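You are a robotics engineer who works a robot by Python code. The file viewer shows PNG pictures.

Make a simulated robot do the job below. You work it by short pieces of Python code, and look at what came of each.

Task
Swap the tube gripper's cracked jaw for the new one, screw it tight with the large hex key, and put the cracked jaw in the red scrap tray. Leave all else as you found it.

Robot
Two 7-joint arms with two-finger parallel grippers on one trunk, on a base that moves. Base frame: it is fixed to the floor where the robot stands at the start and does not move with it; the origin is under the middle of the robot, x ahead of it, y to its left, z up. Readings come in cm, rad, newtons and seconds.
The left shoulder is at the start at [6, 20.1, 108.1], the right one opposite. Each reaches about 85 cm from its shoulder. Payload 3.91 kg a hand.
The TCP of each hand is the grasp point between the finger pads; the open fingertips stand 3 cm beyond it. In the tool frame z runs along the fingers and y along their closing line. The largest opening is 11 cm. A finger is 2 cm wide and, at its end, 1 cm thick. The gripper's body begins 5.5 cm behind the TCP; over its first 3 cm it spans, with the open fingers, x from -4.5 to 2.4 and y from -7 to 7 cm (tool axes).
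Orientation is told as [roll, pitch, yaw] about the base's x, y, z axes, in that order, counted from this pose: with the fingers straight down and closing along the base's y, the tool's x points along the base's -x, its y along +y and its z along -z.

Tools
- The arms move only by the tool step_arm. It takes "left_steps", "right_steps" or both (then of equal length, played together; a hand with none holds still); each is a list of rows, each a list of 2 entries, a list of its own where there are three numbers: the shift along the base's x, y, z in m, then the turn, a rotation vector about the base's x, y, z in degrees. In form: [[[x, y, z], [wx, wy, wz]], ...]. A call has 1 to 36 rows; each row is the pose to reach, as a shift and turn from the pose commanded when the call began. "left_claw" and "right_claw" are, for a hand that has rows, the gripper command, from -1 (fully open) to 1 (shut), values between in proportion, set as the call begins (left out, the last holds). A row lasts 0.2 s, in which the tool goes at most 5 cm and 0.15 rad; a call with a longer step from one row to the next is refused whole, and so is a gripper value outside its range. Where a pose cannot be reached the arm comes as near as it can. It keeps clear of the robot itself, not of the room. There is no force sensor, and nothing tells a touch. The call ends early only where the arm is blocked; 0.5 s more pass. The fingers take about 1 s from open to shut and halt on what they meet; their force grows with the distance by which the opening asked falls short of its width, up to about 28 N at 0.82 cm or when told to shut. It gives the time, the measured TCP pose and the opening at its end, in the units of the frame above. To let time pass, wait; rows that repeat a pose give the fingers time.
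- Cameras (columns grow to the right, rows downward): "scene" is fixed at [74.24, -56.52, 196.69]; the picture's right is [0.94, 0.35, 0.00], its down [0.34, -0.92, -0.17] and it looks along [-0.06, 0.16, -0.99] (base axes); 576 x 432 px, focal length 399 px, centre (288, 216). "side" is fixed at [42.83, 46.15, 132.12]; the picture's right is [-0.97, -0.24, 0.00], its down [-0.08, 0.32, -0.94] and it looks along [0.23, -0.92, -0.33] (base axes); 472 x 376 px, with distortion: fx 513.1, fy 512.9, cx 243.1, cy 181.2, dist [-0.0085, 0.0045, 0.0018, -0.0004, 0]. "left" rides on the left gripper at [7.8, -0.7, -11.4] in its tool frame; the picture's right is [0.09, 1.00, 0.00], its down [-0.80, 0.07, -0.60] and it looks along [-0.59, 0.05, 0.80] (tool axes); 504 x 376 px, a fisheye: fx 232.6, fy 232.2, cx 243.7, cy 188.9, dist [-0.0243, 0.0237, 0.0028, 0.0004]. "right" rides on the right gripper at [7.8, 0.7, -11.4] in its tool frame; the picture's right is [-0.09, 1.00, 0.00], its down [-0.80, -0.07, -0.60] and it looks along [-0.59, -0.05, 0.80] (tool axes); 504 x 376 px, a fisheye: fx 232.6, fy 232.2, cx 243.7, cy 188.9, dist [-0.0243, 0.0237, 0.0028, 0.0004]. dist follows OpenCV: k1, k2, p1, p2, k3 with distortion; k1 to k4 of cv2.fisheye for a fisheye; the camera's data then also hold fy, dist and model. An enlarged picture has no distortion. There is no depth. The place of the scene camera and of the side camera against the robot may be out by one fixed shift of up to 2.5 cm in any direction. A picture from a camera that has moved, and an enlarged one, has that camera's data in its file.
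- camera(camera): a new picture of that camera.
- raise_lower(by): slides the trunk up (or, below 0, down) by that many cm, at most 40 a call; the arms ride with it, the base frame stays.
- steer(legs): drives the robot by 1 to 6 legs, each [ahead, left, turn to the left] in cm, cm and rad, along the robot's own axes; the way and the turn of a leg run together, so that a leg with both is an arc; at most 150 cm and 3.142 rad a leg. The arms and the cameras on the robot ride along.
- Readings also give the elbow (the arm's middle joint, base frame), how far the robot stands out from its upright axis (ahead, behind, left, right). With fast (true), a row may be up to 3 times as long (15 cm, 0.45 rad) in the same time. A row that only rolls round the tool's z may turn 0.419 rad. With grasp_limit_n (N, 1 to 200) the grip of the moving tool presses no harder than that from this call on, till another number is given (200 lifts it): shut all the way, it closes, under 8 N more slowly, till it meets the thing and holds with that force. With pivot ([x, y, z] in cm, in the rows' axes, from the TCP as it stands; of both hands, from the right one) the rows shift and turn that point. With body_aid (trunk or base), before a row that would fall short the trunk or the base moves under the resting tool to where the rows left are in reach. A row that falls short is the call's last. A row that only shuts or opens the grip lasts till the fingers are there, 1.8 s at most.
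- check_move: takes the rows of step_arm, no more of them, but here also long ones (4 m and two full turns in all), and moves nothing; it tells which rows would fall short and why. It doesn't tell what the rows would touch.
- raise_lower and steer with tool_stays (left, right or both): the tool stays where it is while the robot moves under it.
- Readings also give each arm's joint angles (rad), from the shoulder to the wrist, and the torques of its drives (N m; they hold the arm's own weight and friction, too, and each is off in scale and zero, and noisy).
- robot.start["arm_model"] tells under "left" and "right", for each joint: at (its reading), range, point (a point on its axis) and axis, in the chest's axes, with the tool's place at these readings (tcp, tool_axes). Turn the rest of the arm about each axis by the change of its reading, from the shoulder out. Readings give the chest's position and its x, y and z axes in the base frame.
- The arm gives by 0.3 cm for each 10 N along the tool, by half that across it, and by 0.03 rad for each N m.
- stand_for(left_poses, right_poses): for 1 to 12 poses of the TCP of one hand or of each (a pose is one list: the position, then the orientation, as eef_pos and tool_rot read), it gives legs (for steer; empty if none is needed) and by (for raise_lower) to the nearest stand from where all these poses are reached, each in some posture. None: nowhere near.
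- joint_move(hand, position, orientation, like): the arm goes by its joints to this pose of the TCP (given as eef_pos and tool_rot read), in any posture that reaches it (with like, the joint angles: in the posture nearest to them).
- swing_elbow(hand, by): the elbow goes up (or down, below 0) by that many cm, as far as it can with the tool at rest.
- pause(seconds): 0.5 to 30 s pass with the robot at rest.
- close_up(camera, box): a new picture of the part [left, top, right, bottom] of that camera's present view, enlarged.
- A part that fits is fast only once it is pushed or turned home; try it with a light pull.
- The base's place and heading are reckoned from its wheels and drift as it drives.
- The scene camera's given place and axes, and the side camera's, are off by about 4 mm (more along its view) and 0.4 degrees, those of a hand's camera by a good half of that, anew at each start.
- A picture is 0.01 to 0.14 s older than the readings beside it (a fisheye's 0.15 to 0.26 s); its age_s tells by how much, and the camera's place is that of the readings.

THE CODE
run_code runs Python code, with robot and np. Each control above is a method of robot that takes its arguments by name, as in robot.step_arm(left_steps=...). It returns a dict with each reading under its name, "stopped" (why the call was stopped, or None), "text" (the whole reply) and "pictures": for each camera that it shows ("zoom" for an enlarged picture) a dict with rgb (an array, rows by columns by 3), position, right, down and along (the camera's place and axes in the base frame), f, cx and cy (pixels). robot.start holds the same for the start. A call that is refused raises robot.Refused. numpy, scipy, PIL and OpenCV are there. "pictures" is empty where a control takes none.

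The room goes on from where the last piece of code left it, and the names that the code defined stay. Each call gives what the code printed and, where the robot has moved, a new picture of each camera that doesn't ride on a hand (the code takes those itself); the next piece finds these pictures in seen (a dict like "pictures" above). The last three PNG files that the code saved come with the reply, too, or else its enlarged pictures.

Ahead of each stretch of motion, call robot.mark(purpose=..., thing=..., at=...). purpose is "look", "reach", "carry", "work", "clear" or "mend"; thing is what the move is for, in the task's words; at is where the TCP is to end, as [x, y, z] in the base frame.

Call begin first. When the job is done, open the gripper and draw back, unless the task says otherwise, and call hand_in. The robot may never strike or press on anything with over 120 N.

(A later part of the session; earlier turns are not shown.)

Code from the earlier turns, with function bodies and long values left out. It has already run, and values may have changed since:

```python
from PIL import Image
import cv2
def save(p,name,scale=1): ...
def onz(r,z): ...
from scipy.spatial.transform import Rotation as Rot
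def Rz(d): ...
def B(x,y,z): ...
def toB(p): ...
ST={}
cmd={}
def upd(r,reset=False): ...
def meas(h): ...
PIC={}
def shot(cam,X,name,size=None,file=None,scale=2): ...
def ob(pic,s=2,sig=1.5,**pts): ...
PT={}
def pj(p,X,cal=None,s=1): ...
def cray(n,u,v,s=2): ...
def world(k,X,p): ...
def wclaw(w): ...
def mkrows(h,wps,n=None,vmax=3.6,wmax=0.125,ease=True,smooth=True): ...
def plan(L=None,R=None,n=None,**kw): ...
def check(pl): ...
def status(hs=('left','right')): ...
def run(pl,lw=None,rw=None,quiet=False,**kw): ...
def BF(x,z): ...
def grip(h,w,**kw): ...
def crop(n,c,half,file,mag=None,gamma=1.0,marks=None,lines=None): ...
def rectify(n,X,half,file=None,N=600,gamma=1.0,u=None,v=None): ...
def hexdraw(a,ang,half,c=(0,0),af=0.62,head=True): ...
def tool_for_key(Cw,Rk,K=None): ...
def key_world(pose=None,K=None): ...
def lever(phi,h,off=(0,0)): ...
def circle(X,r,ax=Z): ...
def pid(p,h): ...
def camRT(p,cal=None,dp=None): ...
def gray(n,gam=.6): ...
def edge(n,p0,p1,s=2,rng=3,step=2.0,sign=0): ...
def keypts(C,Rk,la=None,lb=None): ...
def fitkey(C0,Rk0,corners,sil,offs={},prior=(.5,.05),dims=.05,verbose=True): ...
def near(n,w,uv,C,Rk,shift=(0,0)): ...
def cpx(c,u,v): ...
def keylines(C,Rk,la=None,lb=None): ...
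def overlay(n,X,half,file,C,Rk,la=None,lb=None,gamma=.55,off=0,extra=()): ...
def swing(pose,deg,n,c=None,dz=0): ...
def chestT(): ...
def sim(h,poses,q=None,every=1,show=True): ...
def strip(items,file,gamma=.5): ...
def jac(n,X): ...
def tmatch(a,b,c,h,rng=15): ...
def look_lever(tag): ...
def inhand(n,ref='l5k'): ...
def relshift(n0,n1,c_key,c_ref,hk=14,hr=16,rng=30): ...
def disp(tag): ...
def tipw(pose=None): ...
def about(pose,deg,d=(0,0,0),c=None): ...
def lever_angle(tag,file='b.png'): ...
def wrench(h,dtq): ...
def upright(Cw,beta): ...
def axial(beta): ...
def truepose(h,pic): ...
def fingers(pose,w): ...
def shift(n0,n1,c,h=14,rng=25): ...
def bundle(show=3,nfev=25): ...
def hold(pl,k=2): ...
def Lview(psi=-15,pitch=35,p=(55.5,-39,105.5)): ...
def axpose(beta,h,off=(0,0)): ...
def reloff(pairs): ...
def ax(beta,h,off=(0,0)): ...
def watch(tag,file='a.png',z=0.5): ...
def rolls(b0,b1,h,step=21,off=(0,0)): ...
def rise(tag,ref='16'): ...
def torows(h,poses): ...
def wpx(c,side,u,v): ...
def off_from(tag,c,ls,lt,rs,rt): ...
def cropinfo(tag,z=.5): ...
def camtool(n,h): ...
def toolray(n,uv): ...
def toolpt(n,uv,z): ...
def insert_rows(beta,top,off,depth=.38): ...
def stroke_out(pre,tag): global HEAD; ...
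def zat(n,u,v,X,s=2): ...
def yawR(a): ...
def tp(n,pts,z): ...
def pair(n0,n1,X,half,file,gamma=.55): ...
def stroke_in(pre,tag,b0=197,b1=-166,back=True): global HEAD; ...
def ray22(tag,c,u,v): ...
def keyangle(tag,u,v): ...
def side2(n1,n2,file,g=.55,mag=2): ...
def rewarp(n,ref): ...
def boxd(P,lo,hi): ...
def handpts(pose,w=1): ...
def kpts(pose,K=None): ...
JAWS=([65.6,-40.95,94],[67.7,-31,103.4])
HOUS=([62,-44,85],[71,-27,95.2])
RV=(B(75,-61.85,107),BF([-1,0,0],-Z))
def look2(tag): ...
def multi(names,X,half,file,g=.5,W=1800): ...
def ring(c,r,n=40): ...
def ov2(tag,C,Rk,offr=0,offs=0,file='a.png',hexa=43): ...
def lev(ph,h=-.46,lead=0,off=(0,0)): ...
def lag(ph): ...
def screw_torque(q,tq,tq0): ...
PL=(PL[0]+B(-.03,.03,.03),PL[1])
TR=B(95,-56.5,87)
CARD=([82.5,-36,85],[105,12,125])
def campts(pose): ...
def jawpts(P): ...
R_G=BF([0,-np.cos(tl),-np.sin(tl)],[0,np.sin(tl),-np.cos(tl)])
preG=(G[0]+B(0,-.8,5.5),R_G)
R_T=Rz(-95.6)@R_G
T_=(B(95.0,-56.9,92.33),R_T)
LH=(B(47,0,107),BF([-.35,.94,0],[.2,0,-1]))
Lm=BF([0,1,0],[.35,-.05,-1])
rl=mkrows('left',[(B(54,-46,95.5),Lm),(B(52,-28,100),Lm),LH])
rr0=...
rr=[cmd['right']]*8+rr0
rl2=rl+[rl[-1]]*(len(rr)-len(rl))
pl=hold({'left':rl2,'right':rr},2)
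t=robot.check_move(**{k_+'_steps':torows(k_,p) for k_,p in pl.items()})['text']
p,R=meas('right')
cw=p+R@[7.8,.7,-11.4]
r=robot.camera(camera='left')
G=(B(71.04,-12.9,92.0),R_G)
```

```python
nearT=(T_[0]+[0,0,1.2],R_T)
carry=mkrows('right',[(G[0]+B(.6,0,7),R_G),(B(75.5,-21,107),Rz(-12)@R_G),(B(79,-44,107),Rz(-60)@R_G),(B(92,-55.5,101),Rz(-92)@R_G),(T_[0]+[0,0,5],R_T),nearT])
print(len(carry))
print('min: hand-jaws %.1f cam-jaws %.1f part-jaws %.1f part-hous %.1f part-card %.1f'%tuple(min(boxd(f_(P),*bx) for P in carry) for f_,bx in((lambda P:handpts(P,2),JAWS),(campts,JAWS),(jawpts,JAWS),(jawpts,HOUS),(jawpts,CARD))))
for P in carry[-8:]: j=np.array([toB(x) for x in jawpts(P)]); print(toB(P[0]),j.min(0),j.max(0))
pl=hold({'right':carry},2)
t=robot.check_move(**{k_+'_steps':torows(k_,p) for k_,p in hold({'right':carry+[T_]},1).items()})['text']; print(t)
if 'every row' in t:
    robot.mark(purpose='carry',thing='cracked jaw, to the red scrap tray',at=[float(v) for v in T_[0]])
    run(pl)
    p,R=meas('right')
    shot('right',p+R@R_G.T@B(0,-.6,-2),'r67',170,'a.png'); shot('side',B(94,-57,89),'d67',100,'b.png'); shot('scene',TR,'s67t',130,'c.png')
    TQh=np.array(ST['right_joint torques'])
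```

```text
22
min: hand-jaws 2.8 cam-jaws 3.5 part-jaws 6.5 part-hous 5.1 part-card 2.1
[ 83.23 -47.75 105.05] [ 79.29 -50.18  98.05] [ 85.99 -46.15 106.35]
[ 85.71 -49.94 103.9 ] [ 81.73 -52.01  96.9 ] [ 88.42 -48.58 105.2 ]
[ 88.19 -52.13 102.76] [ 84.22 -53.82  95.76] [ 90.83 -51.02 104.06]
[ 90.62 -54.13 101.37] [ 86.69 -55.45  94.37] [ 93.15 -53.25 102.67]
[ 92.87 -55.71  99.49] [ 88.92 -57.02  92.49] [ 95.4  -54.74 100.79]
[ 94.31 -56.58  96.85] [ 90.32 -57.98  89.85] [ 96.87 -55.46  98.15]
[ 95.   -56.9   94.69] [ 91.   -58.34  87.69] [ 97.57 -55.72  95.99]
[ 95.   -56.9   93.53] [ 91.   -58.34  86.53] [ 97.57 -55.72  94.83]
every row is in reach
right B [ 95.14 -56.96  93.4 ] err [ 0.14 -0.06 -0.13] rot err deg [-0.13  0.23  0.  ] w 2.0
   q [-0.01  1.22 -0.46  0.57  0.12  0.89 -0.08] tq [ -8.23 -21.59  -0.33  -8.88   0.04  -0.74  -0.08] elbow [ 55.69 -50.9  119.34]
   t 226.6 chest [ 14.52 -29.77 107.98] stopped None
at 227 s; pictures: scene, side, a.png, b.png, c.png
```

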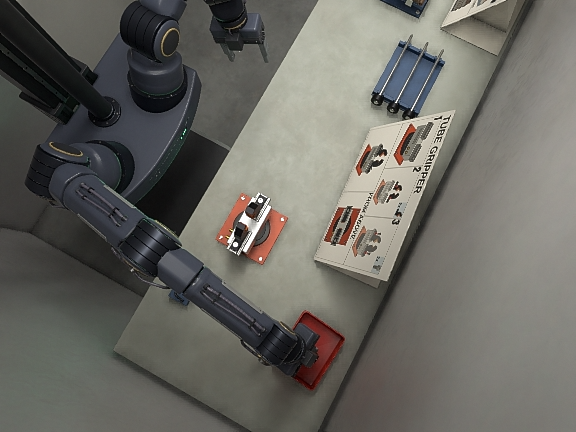

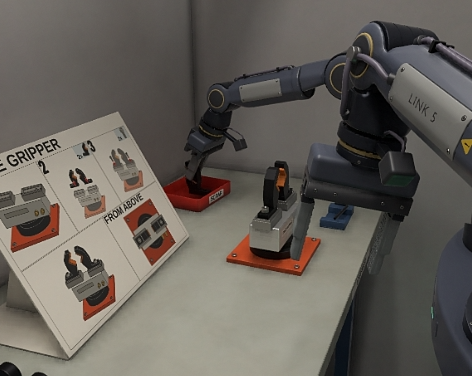

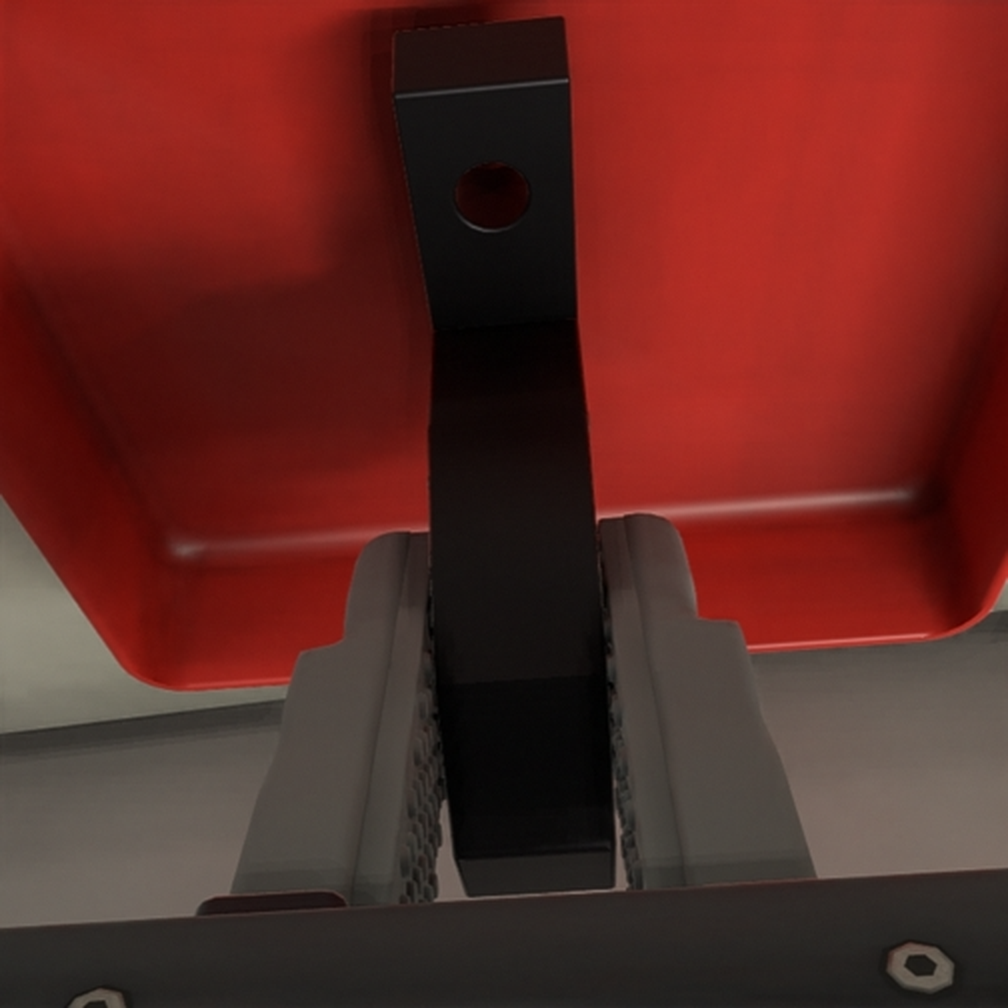

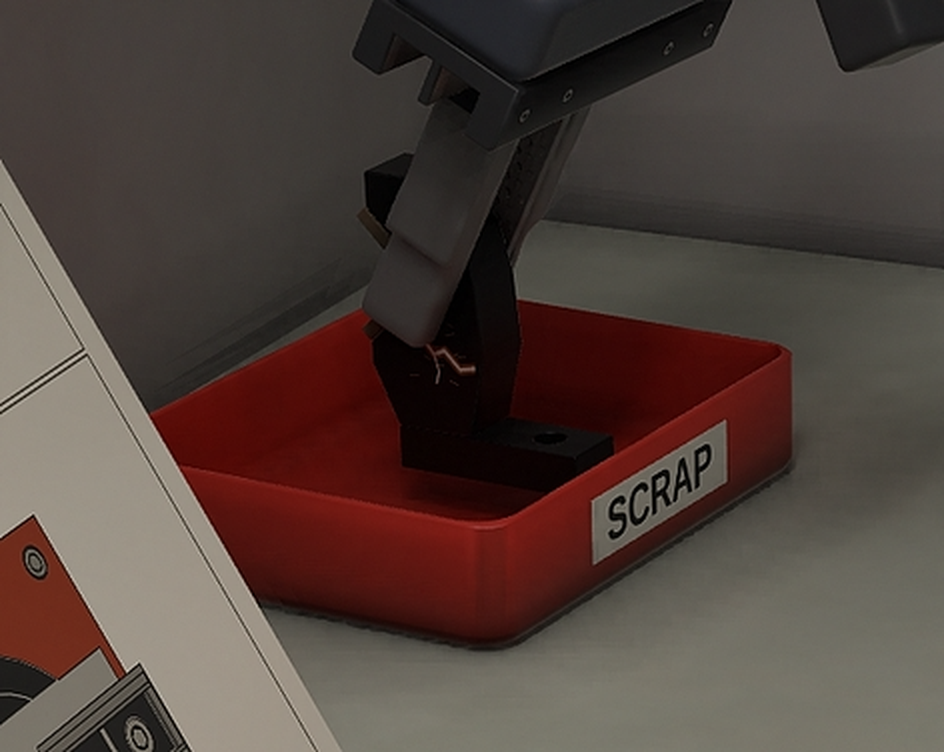

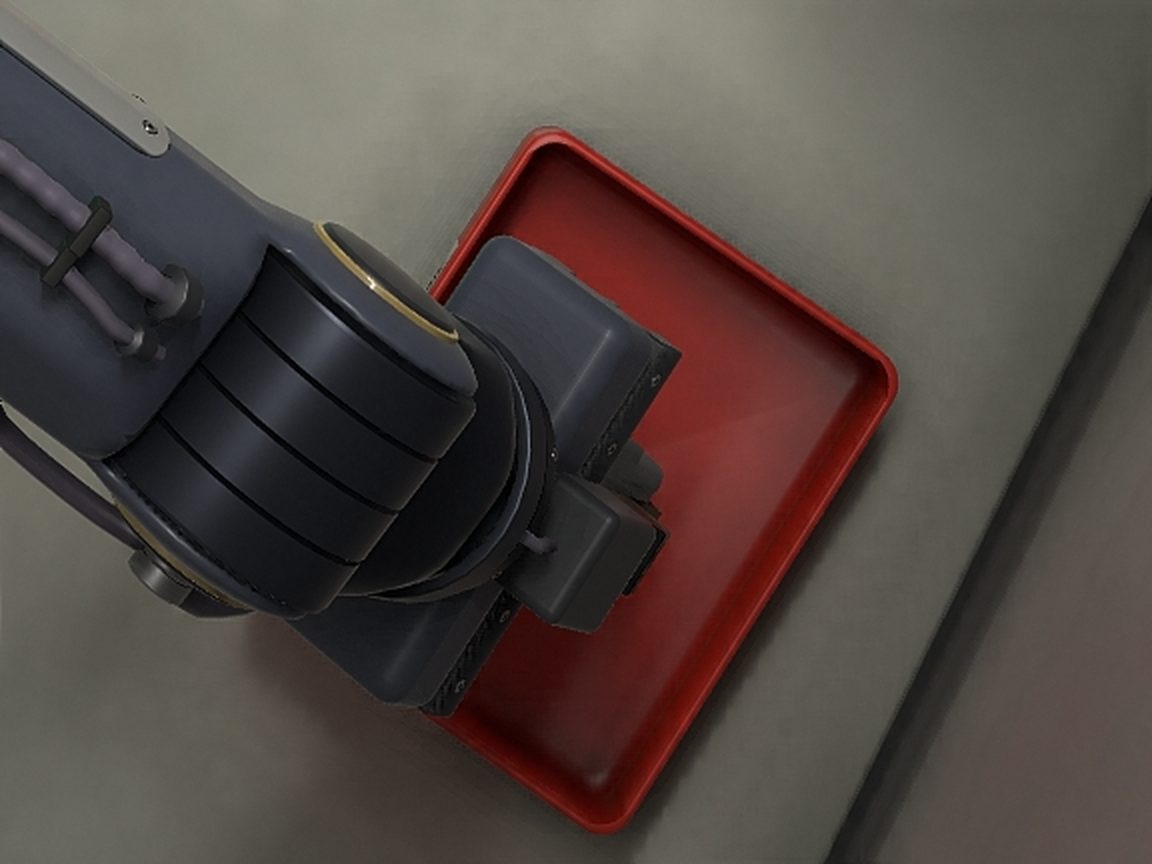

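```python
rows=[(T_[0]+[0,0,z_],R_T) for z_ in(.55,.15,0,0)]
run({'right':rows})
print(np.array(ST['right_joint torques'])-TQh, wrench('right',np.array(ST['right_joint torques'])-TQh))
p,R=meas('right')
shot('right',p+R@R_G.T@B(0,-2.5,-5),'r68',150,'a.png'); shot('side',B(94,-57,89),'d68',100,'b.png')
```

```text
right B [ 95.22 -56.99  92.26] err [ 0.22 -0.09 -0.07] rot err deg [-0.04  0.11  0.05] w 2.0
   q [-0.    1.23 -0.46  0.57  0.13  0.87 -0.08] tq [ -7.81 -20.96  -0.31  -7.4   -0.01  -0.65  -0.1 ] elbow [ 56.29 -51.31 118.67]
   t 227.5 chest [ 14.51 -29.76 107.99] stopped None
[ 0.42  0.63  0.02  1.48 -0.05  0.09 -0.02] (array([-11.23,   3.01,  -1.6 ]), array([-0.6 , -2.11, -0.02]))
at 228 s; pictures: scene, side, a.png, b.png
```

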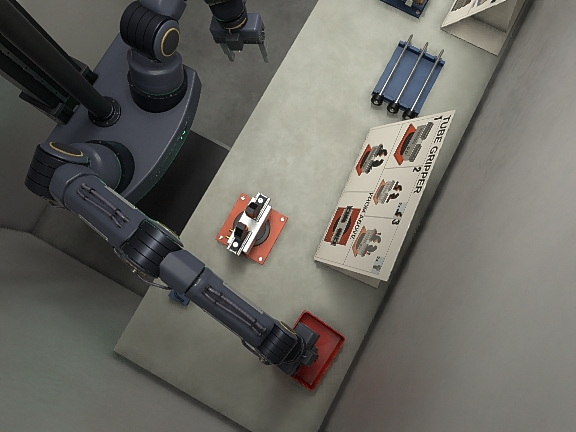

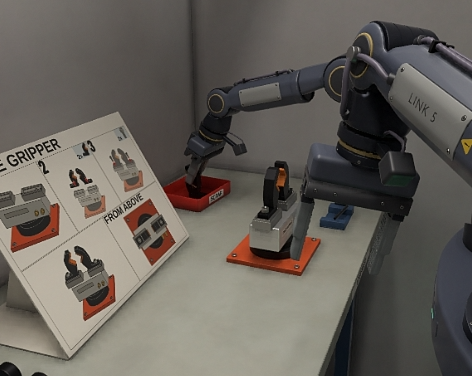

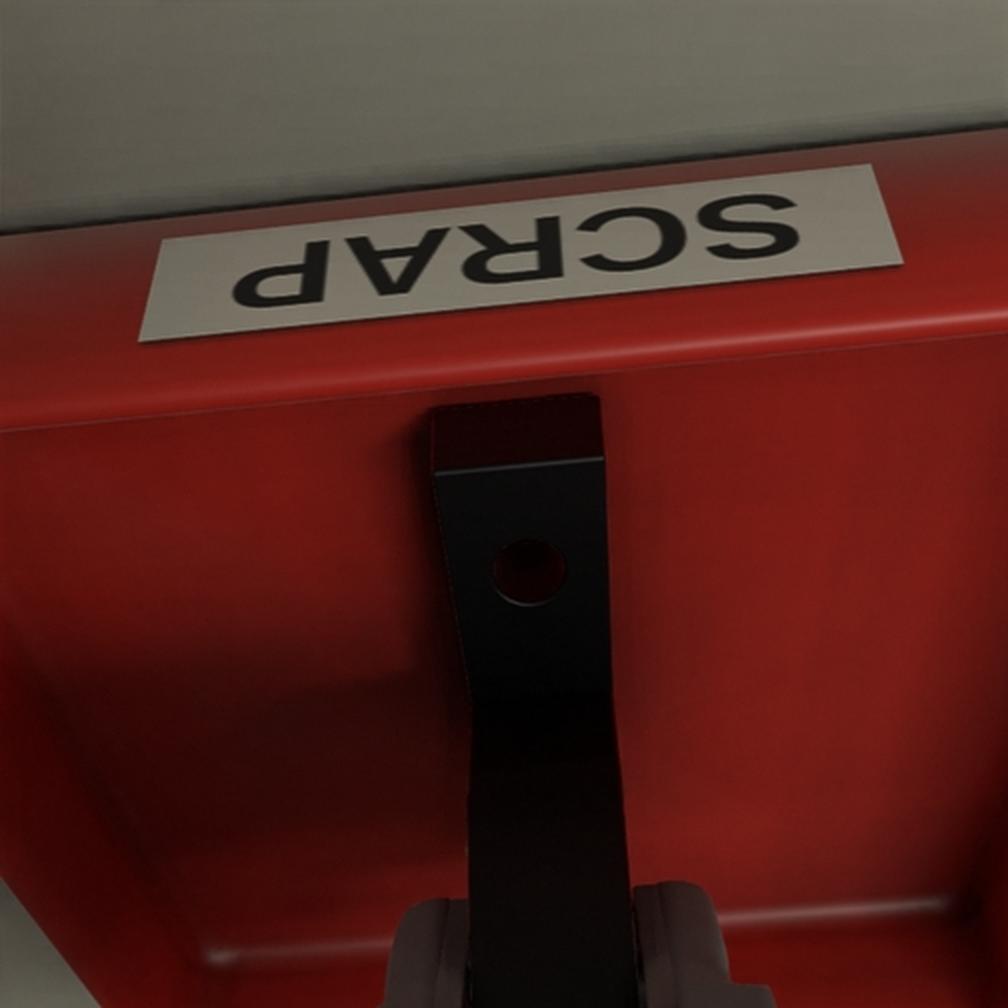

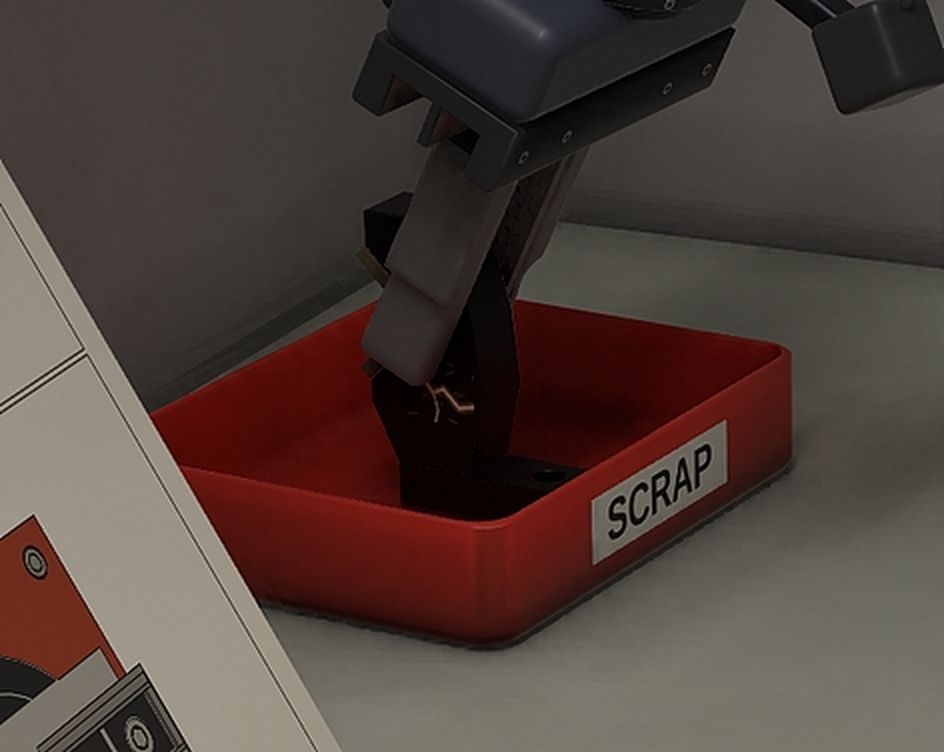

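```python
RH=(B(74,-62,110),Rz(-5.6)@BF([-1,0,0],[.15,0,-1]))
robot.mark(purpose='clear',thing='cracked jaw, left in the red scrap tray',at=[float(v) for v in RH[0]])
grip('right',6)
shot('right',p+R@R_G.T@B(0,-2.5,-5),'r69',150,'a.png'); shot('side',B(94,-57,89),'d69',100,'b.png')
```

```text
right B [ 95.   -56.86  92.06] err [-0.    0.04 -0.27] rot err deg [-0.13  0.23  0.  ] w 6.04
   q [-0.01  1.23 -0.46  0.58  0.12  0.86 -0.08] tq [ -7.71 -19.33  -0.7   -7.26  -0.01  -0.4    0.02] elbow [ 56.14 -51.25 118.62]
   t 229.1 chest [ 14.49 -29.76 107.98] stopped None
at 229 s; pictures: scene, side, a.png, b.png
```

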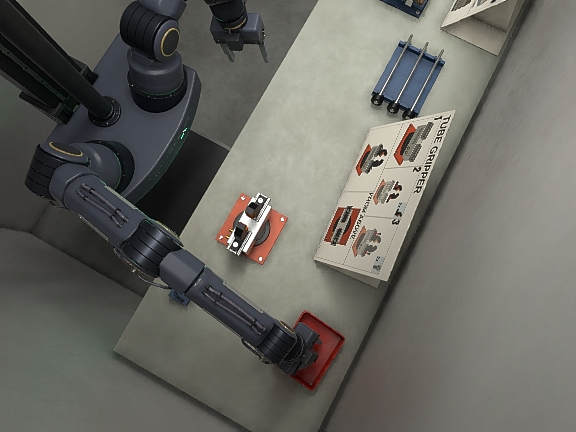

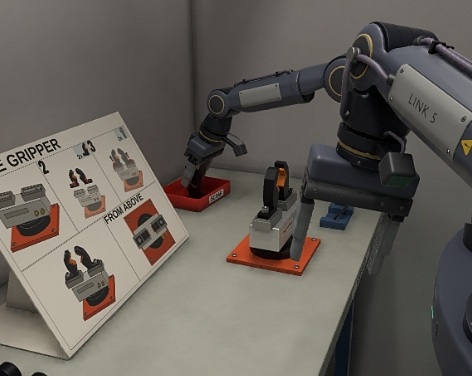

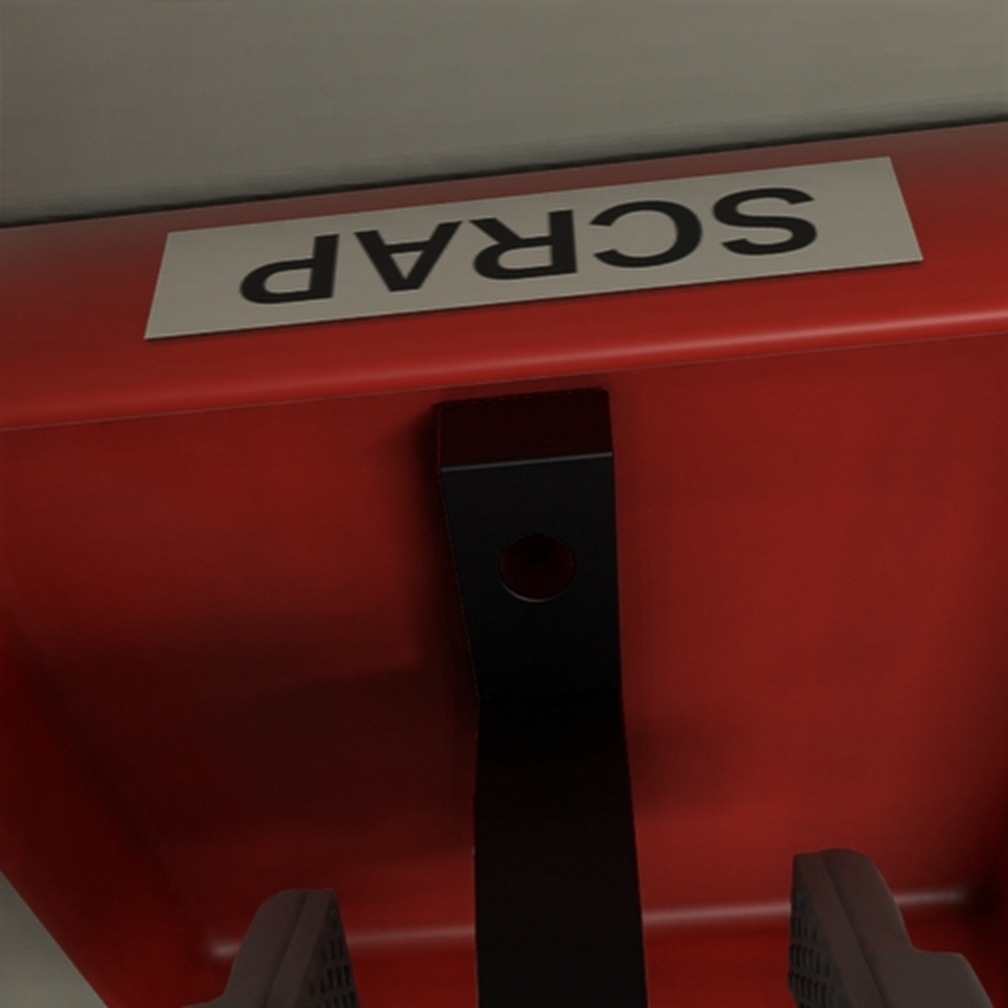

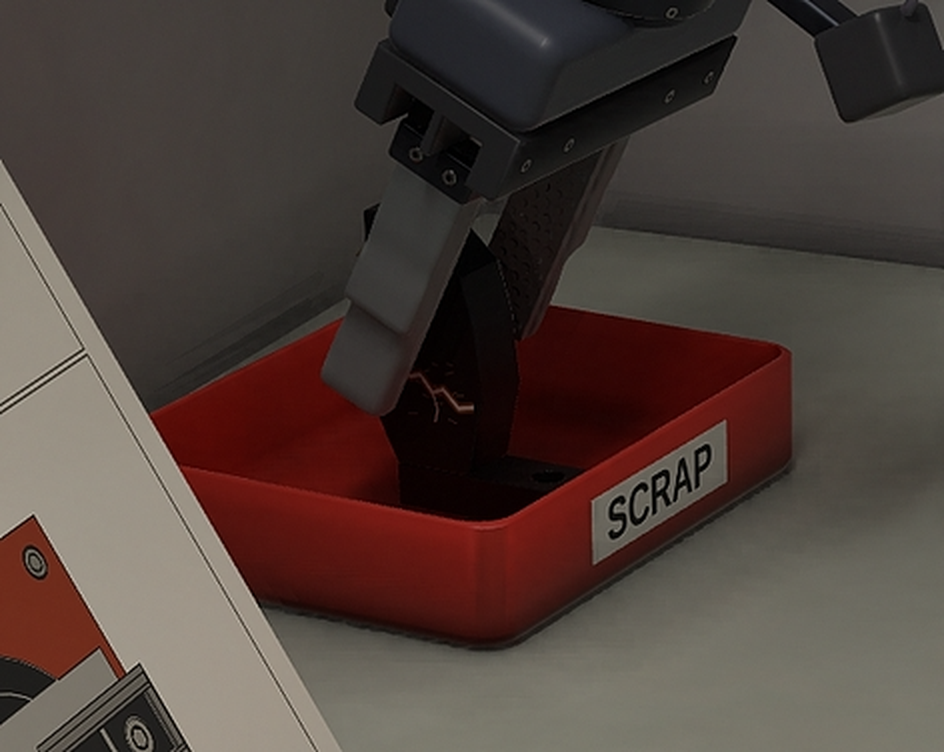

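```python
pl=hold(plan(R=[(T_[0]-8*R_T[:,2],R_T),RH]),1)
t=robot.check_move(**{k_+'_steps':torows(k_,p) for k_,p in pl.items()})['text']; print(t)
if 'every row' in t:
    run(pl,rw=9)
    shot('side',B(66.6,-36,96),'d70',130); shot('side',B(94,-57,89),'d70t',100)
    Image.fromarray(np.hstack([cv2.resize((255*(PIC[n]['rgb']/255.)**.7).astype(np.uint8),None,fx=2,fy=2,interpolation=cv2.INTER_CUBIC) for n in('d70','d70t')])).save('a.png')
    shot('right',PT['cs']+B(0,1,0),'r70',90,'b.png')
    s=robot.camera(camera='scene')['pictures']['scene']
    Image.fromarray(np.hstack([cv2.resize(x,None,fx=1.6,fy=1.6,interpolation=cv2.INTER_CUBIC) for x in(robot.start['pictures']['scene']['rgb'],s['rgb'])])).save('c.png')
```

```text
every row is in reach
right B [ 74.11 -61.89 109.92] err [ 0.11  0.11 -0.08] rot err deg [ 0.03 -0.3   0.09] w 8.98
   q [-0.23  0.55 -0.59  1.21 -0.01  1.22 -0.18] tq [ -4.8  -10.94   0.72  -6.93   0.1   -0.04  -0.09] elbow [ 41.48 -53.49 136.75]
   t 231.6 chest [ 14.36 -29.75 108.05] stopped None
at 232 s; pictures: scene, side, a.png, b.png, c.png
```

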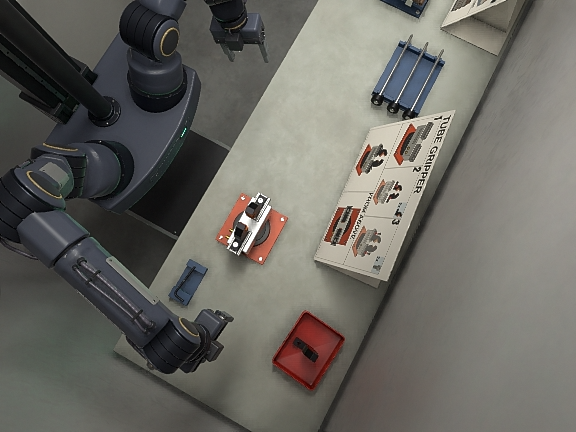

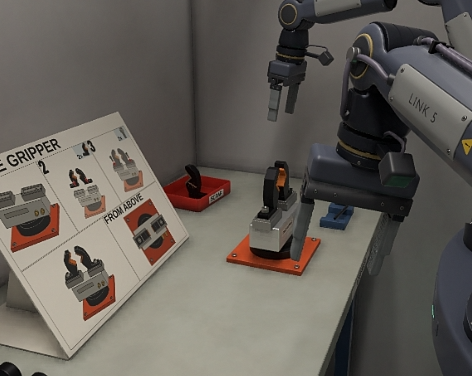

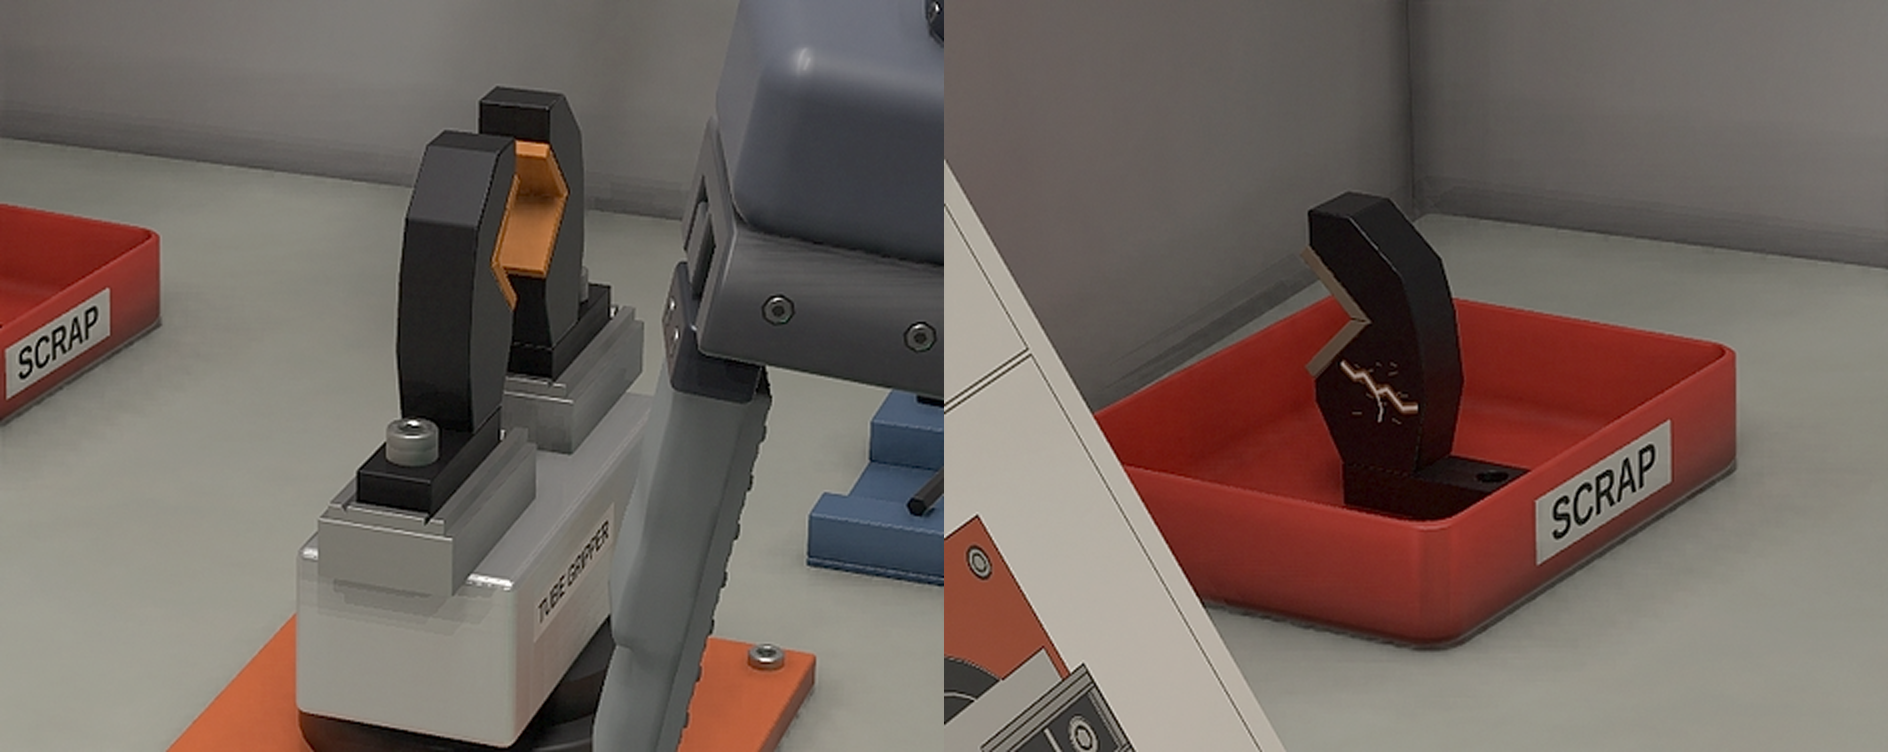

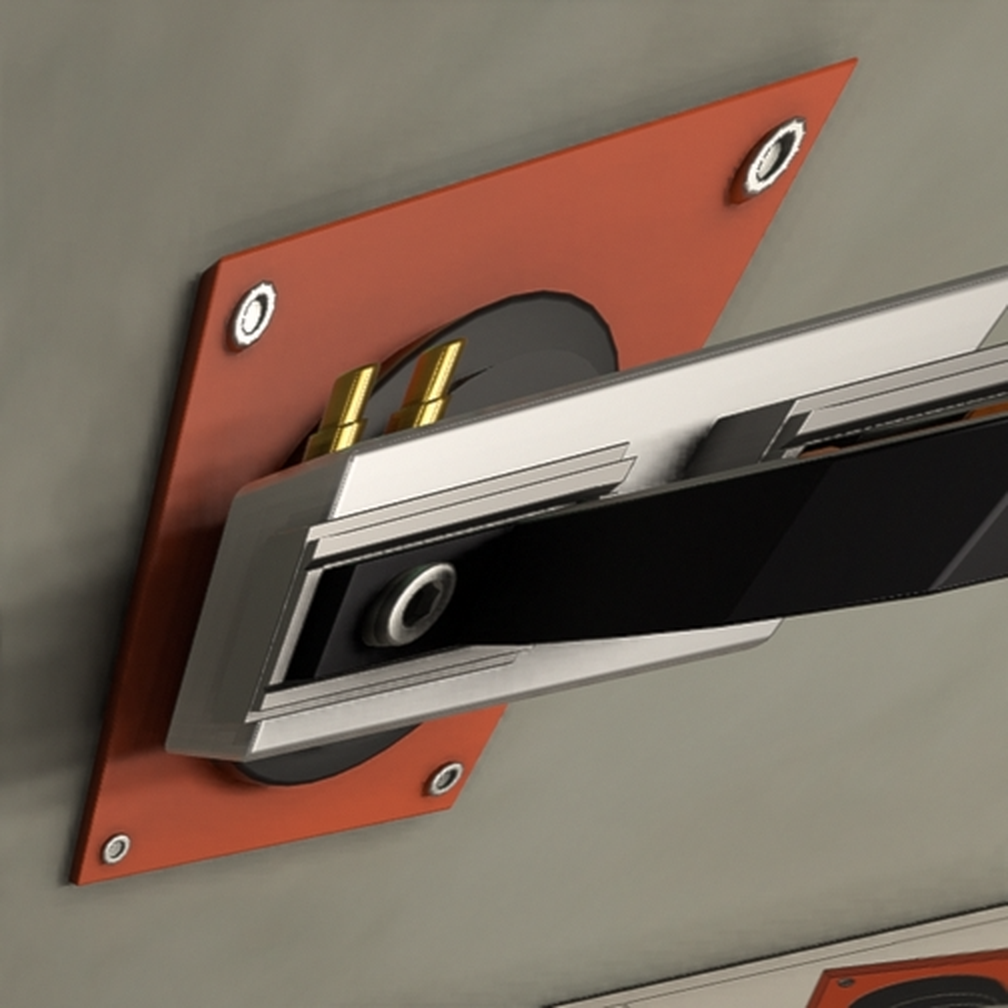

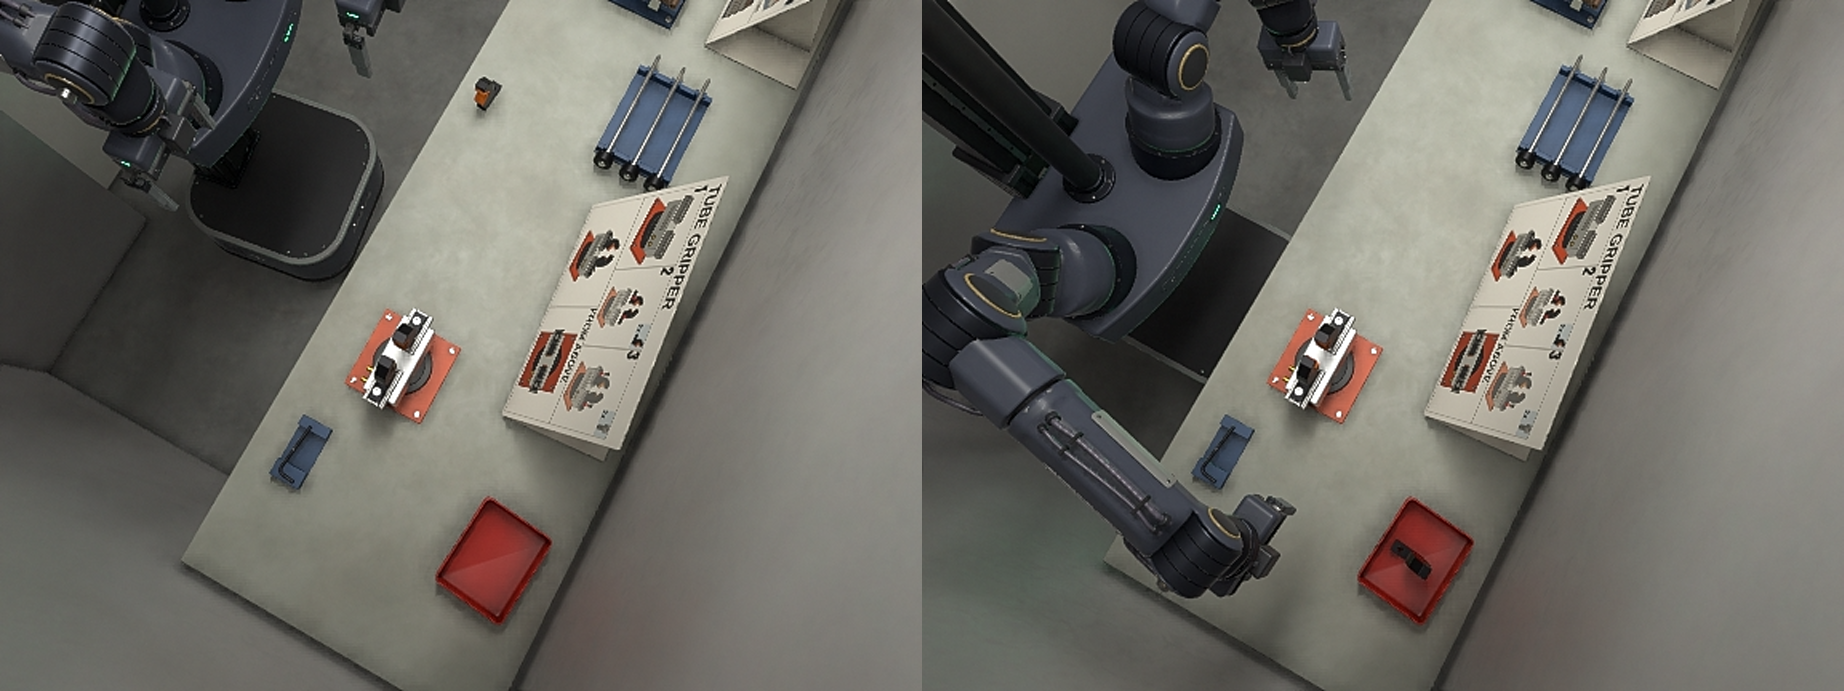

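Request:
hand_in()

```text
Handed in.
```

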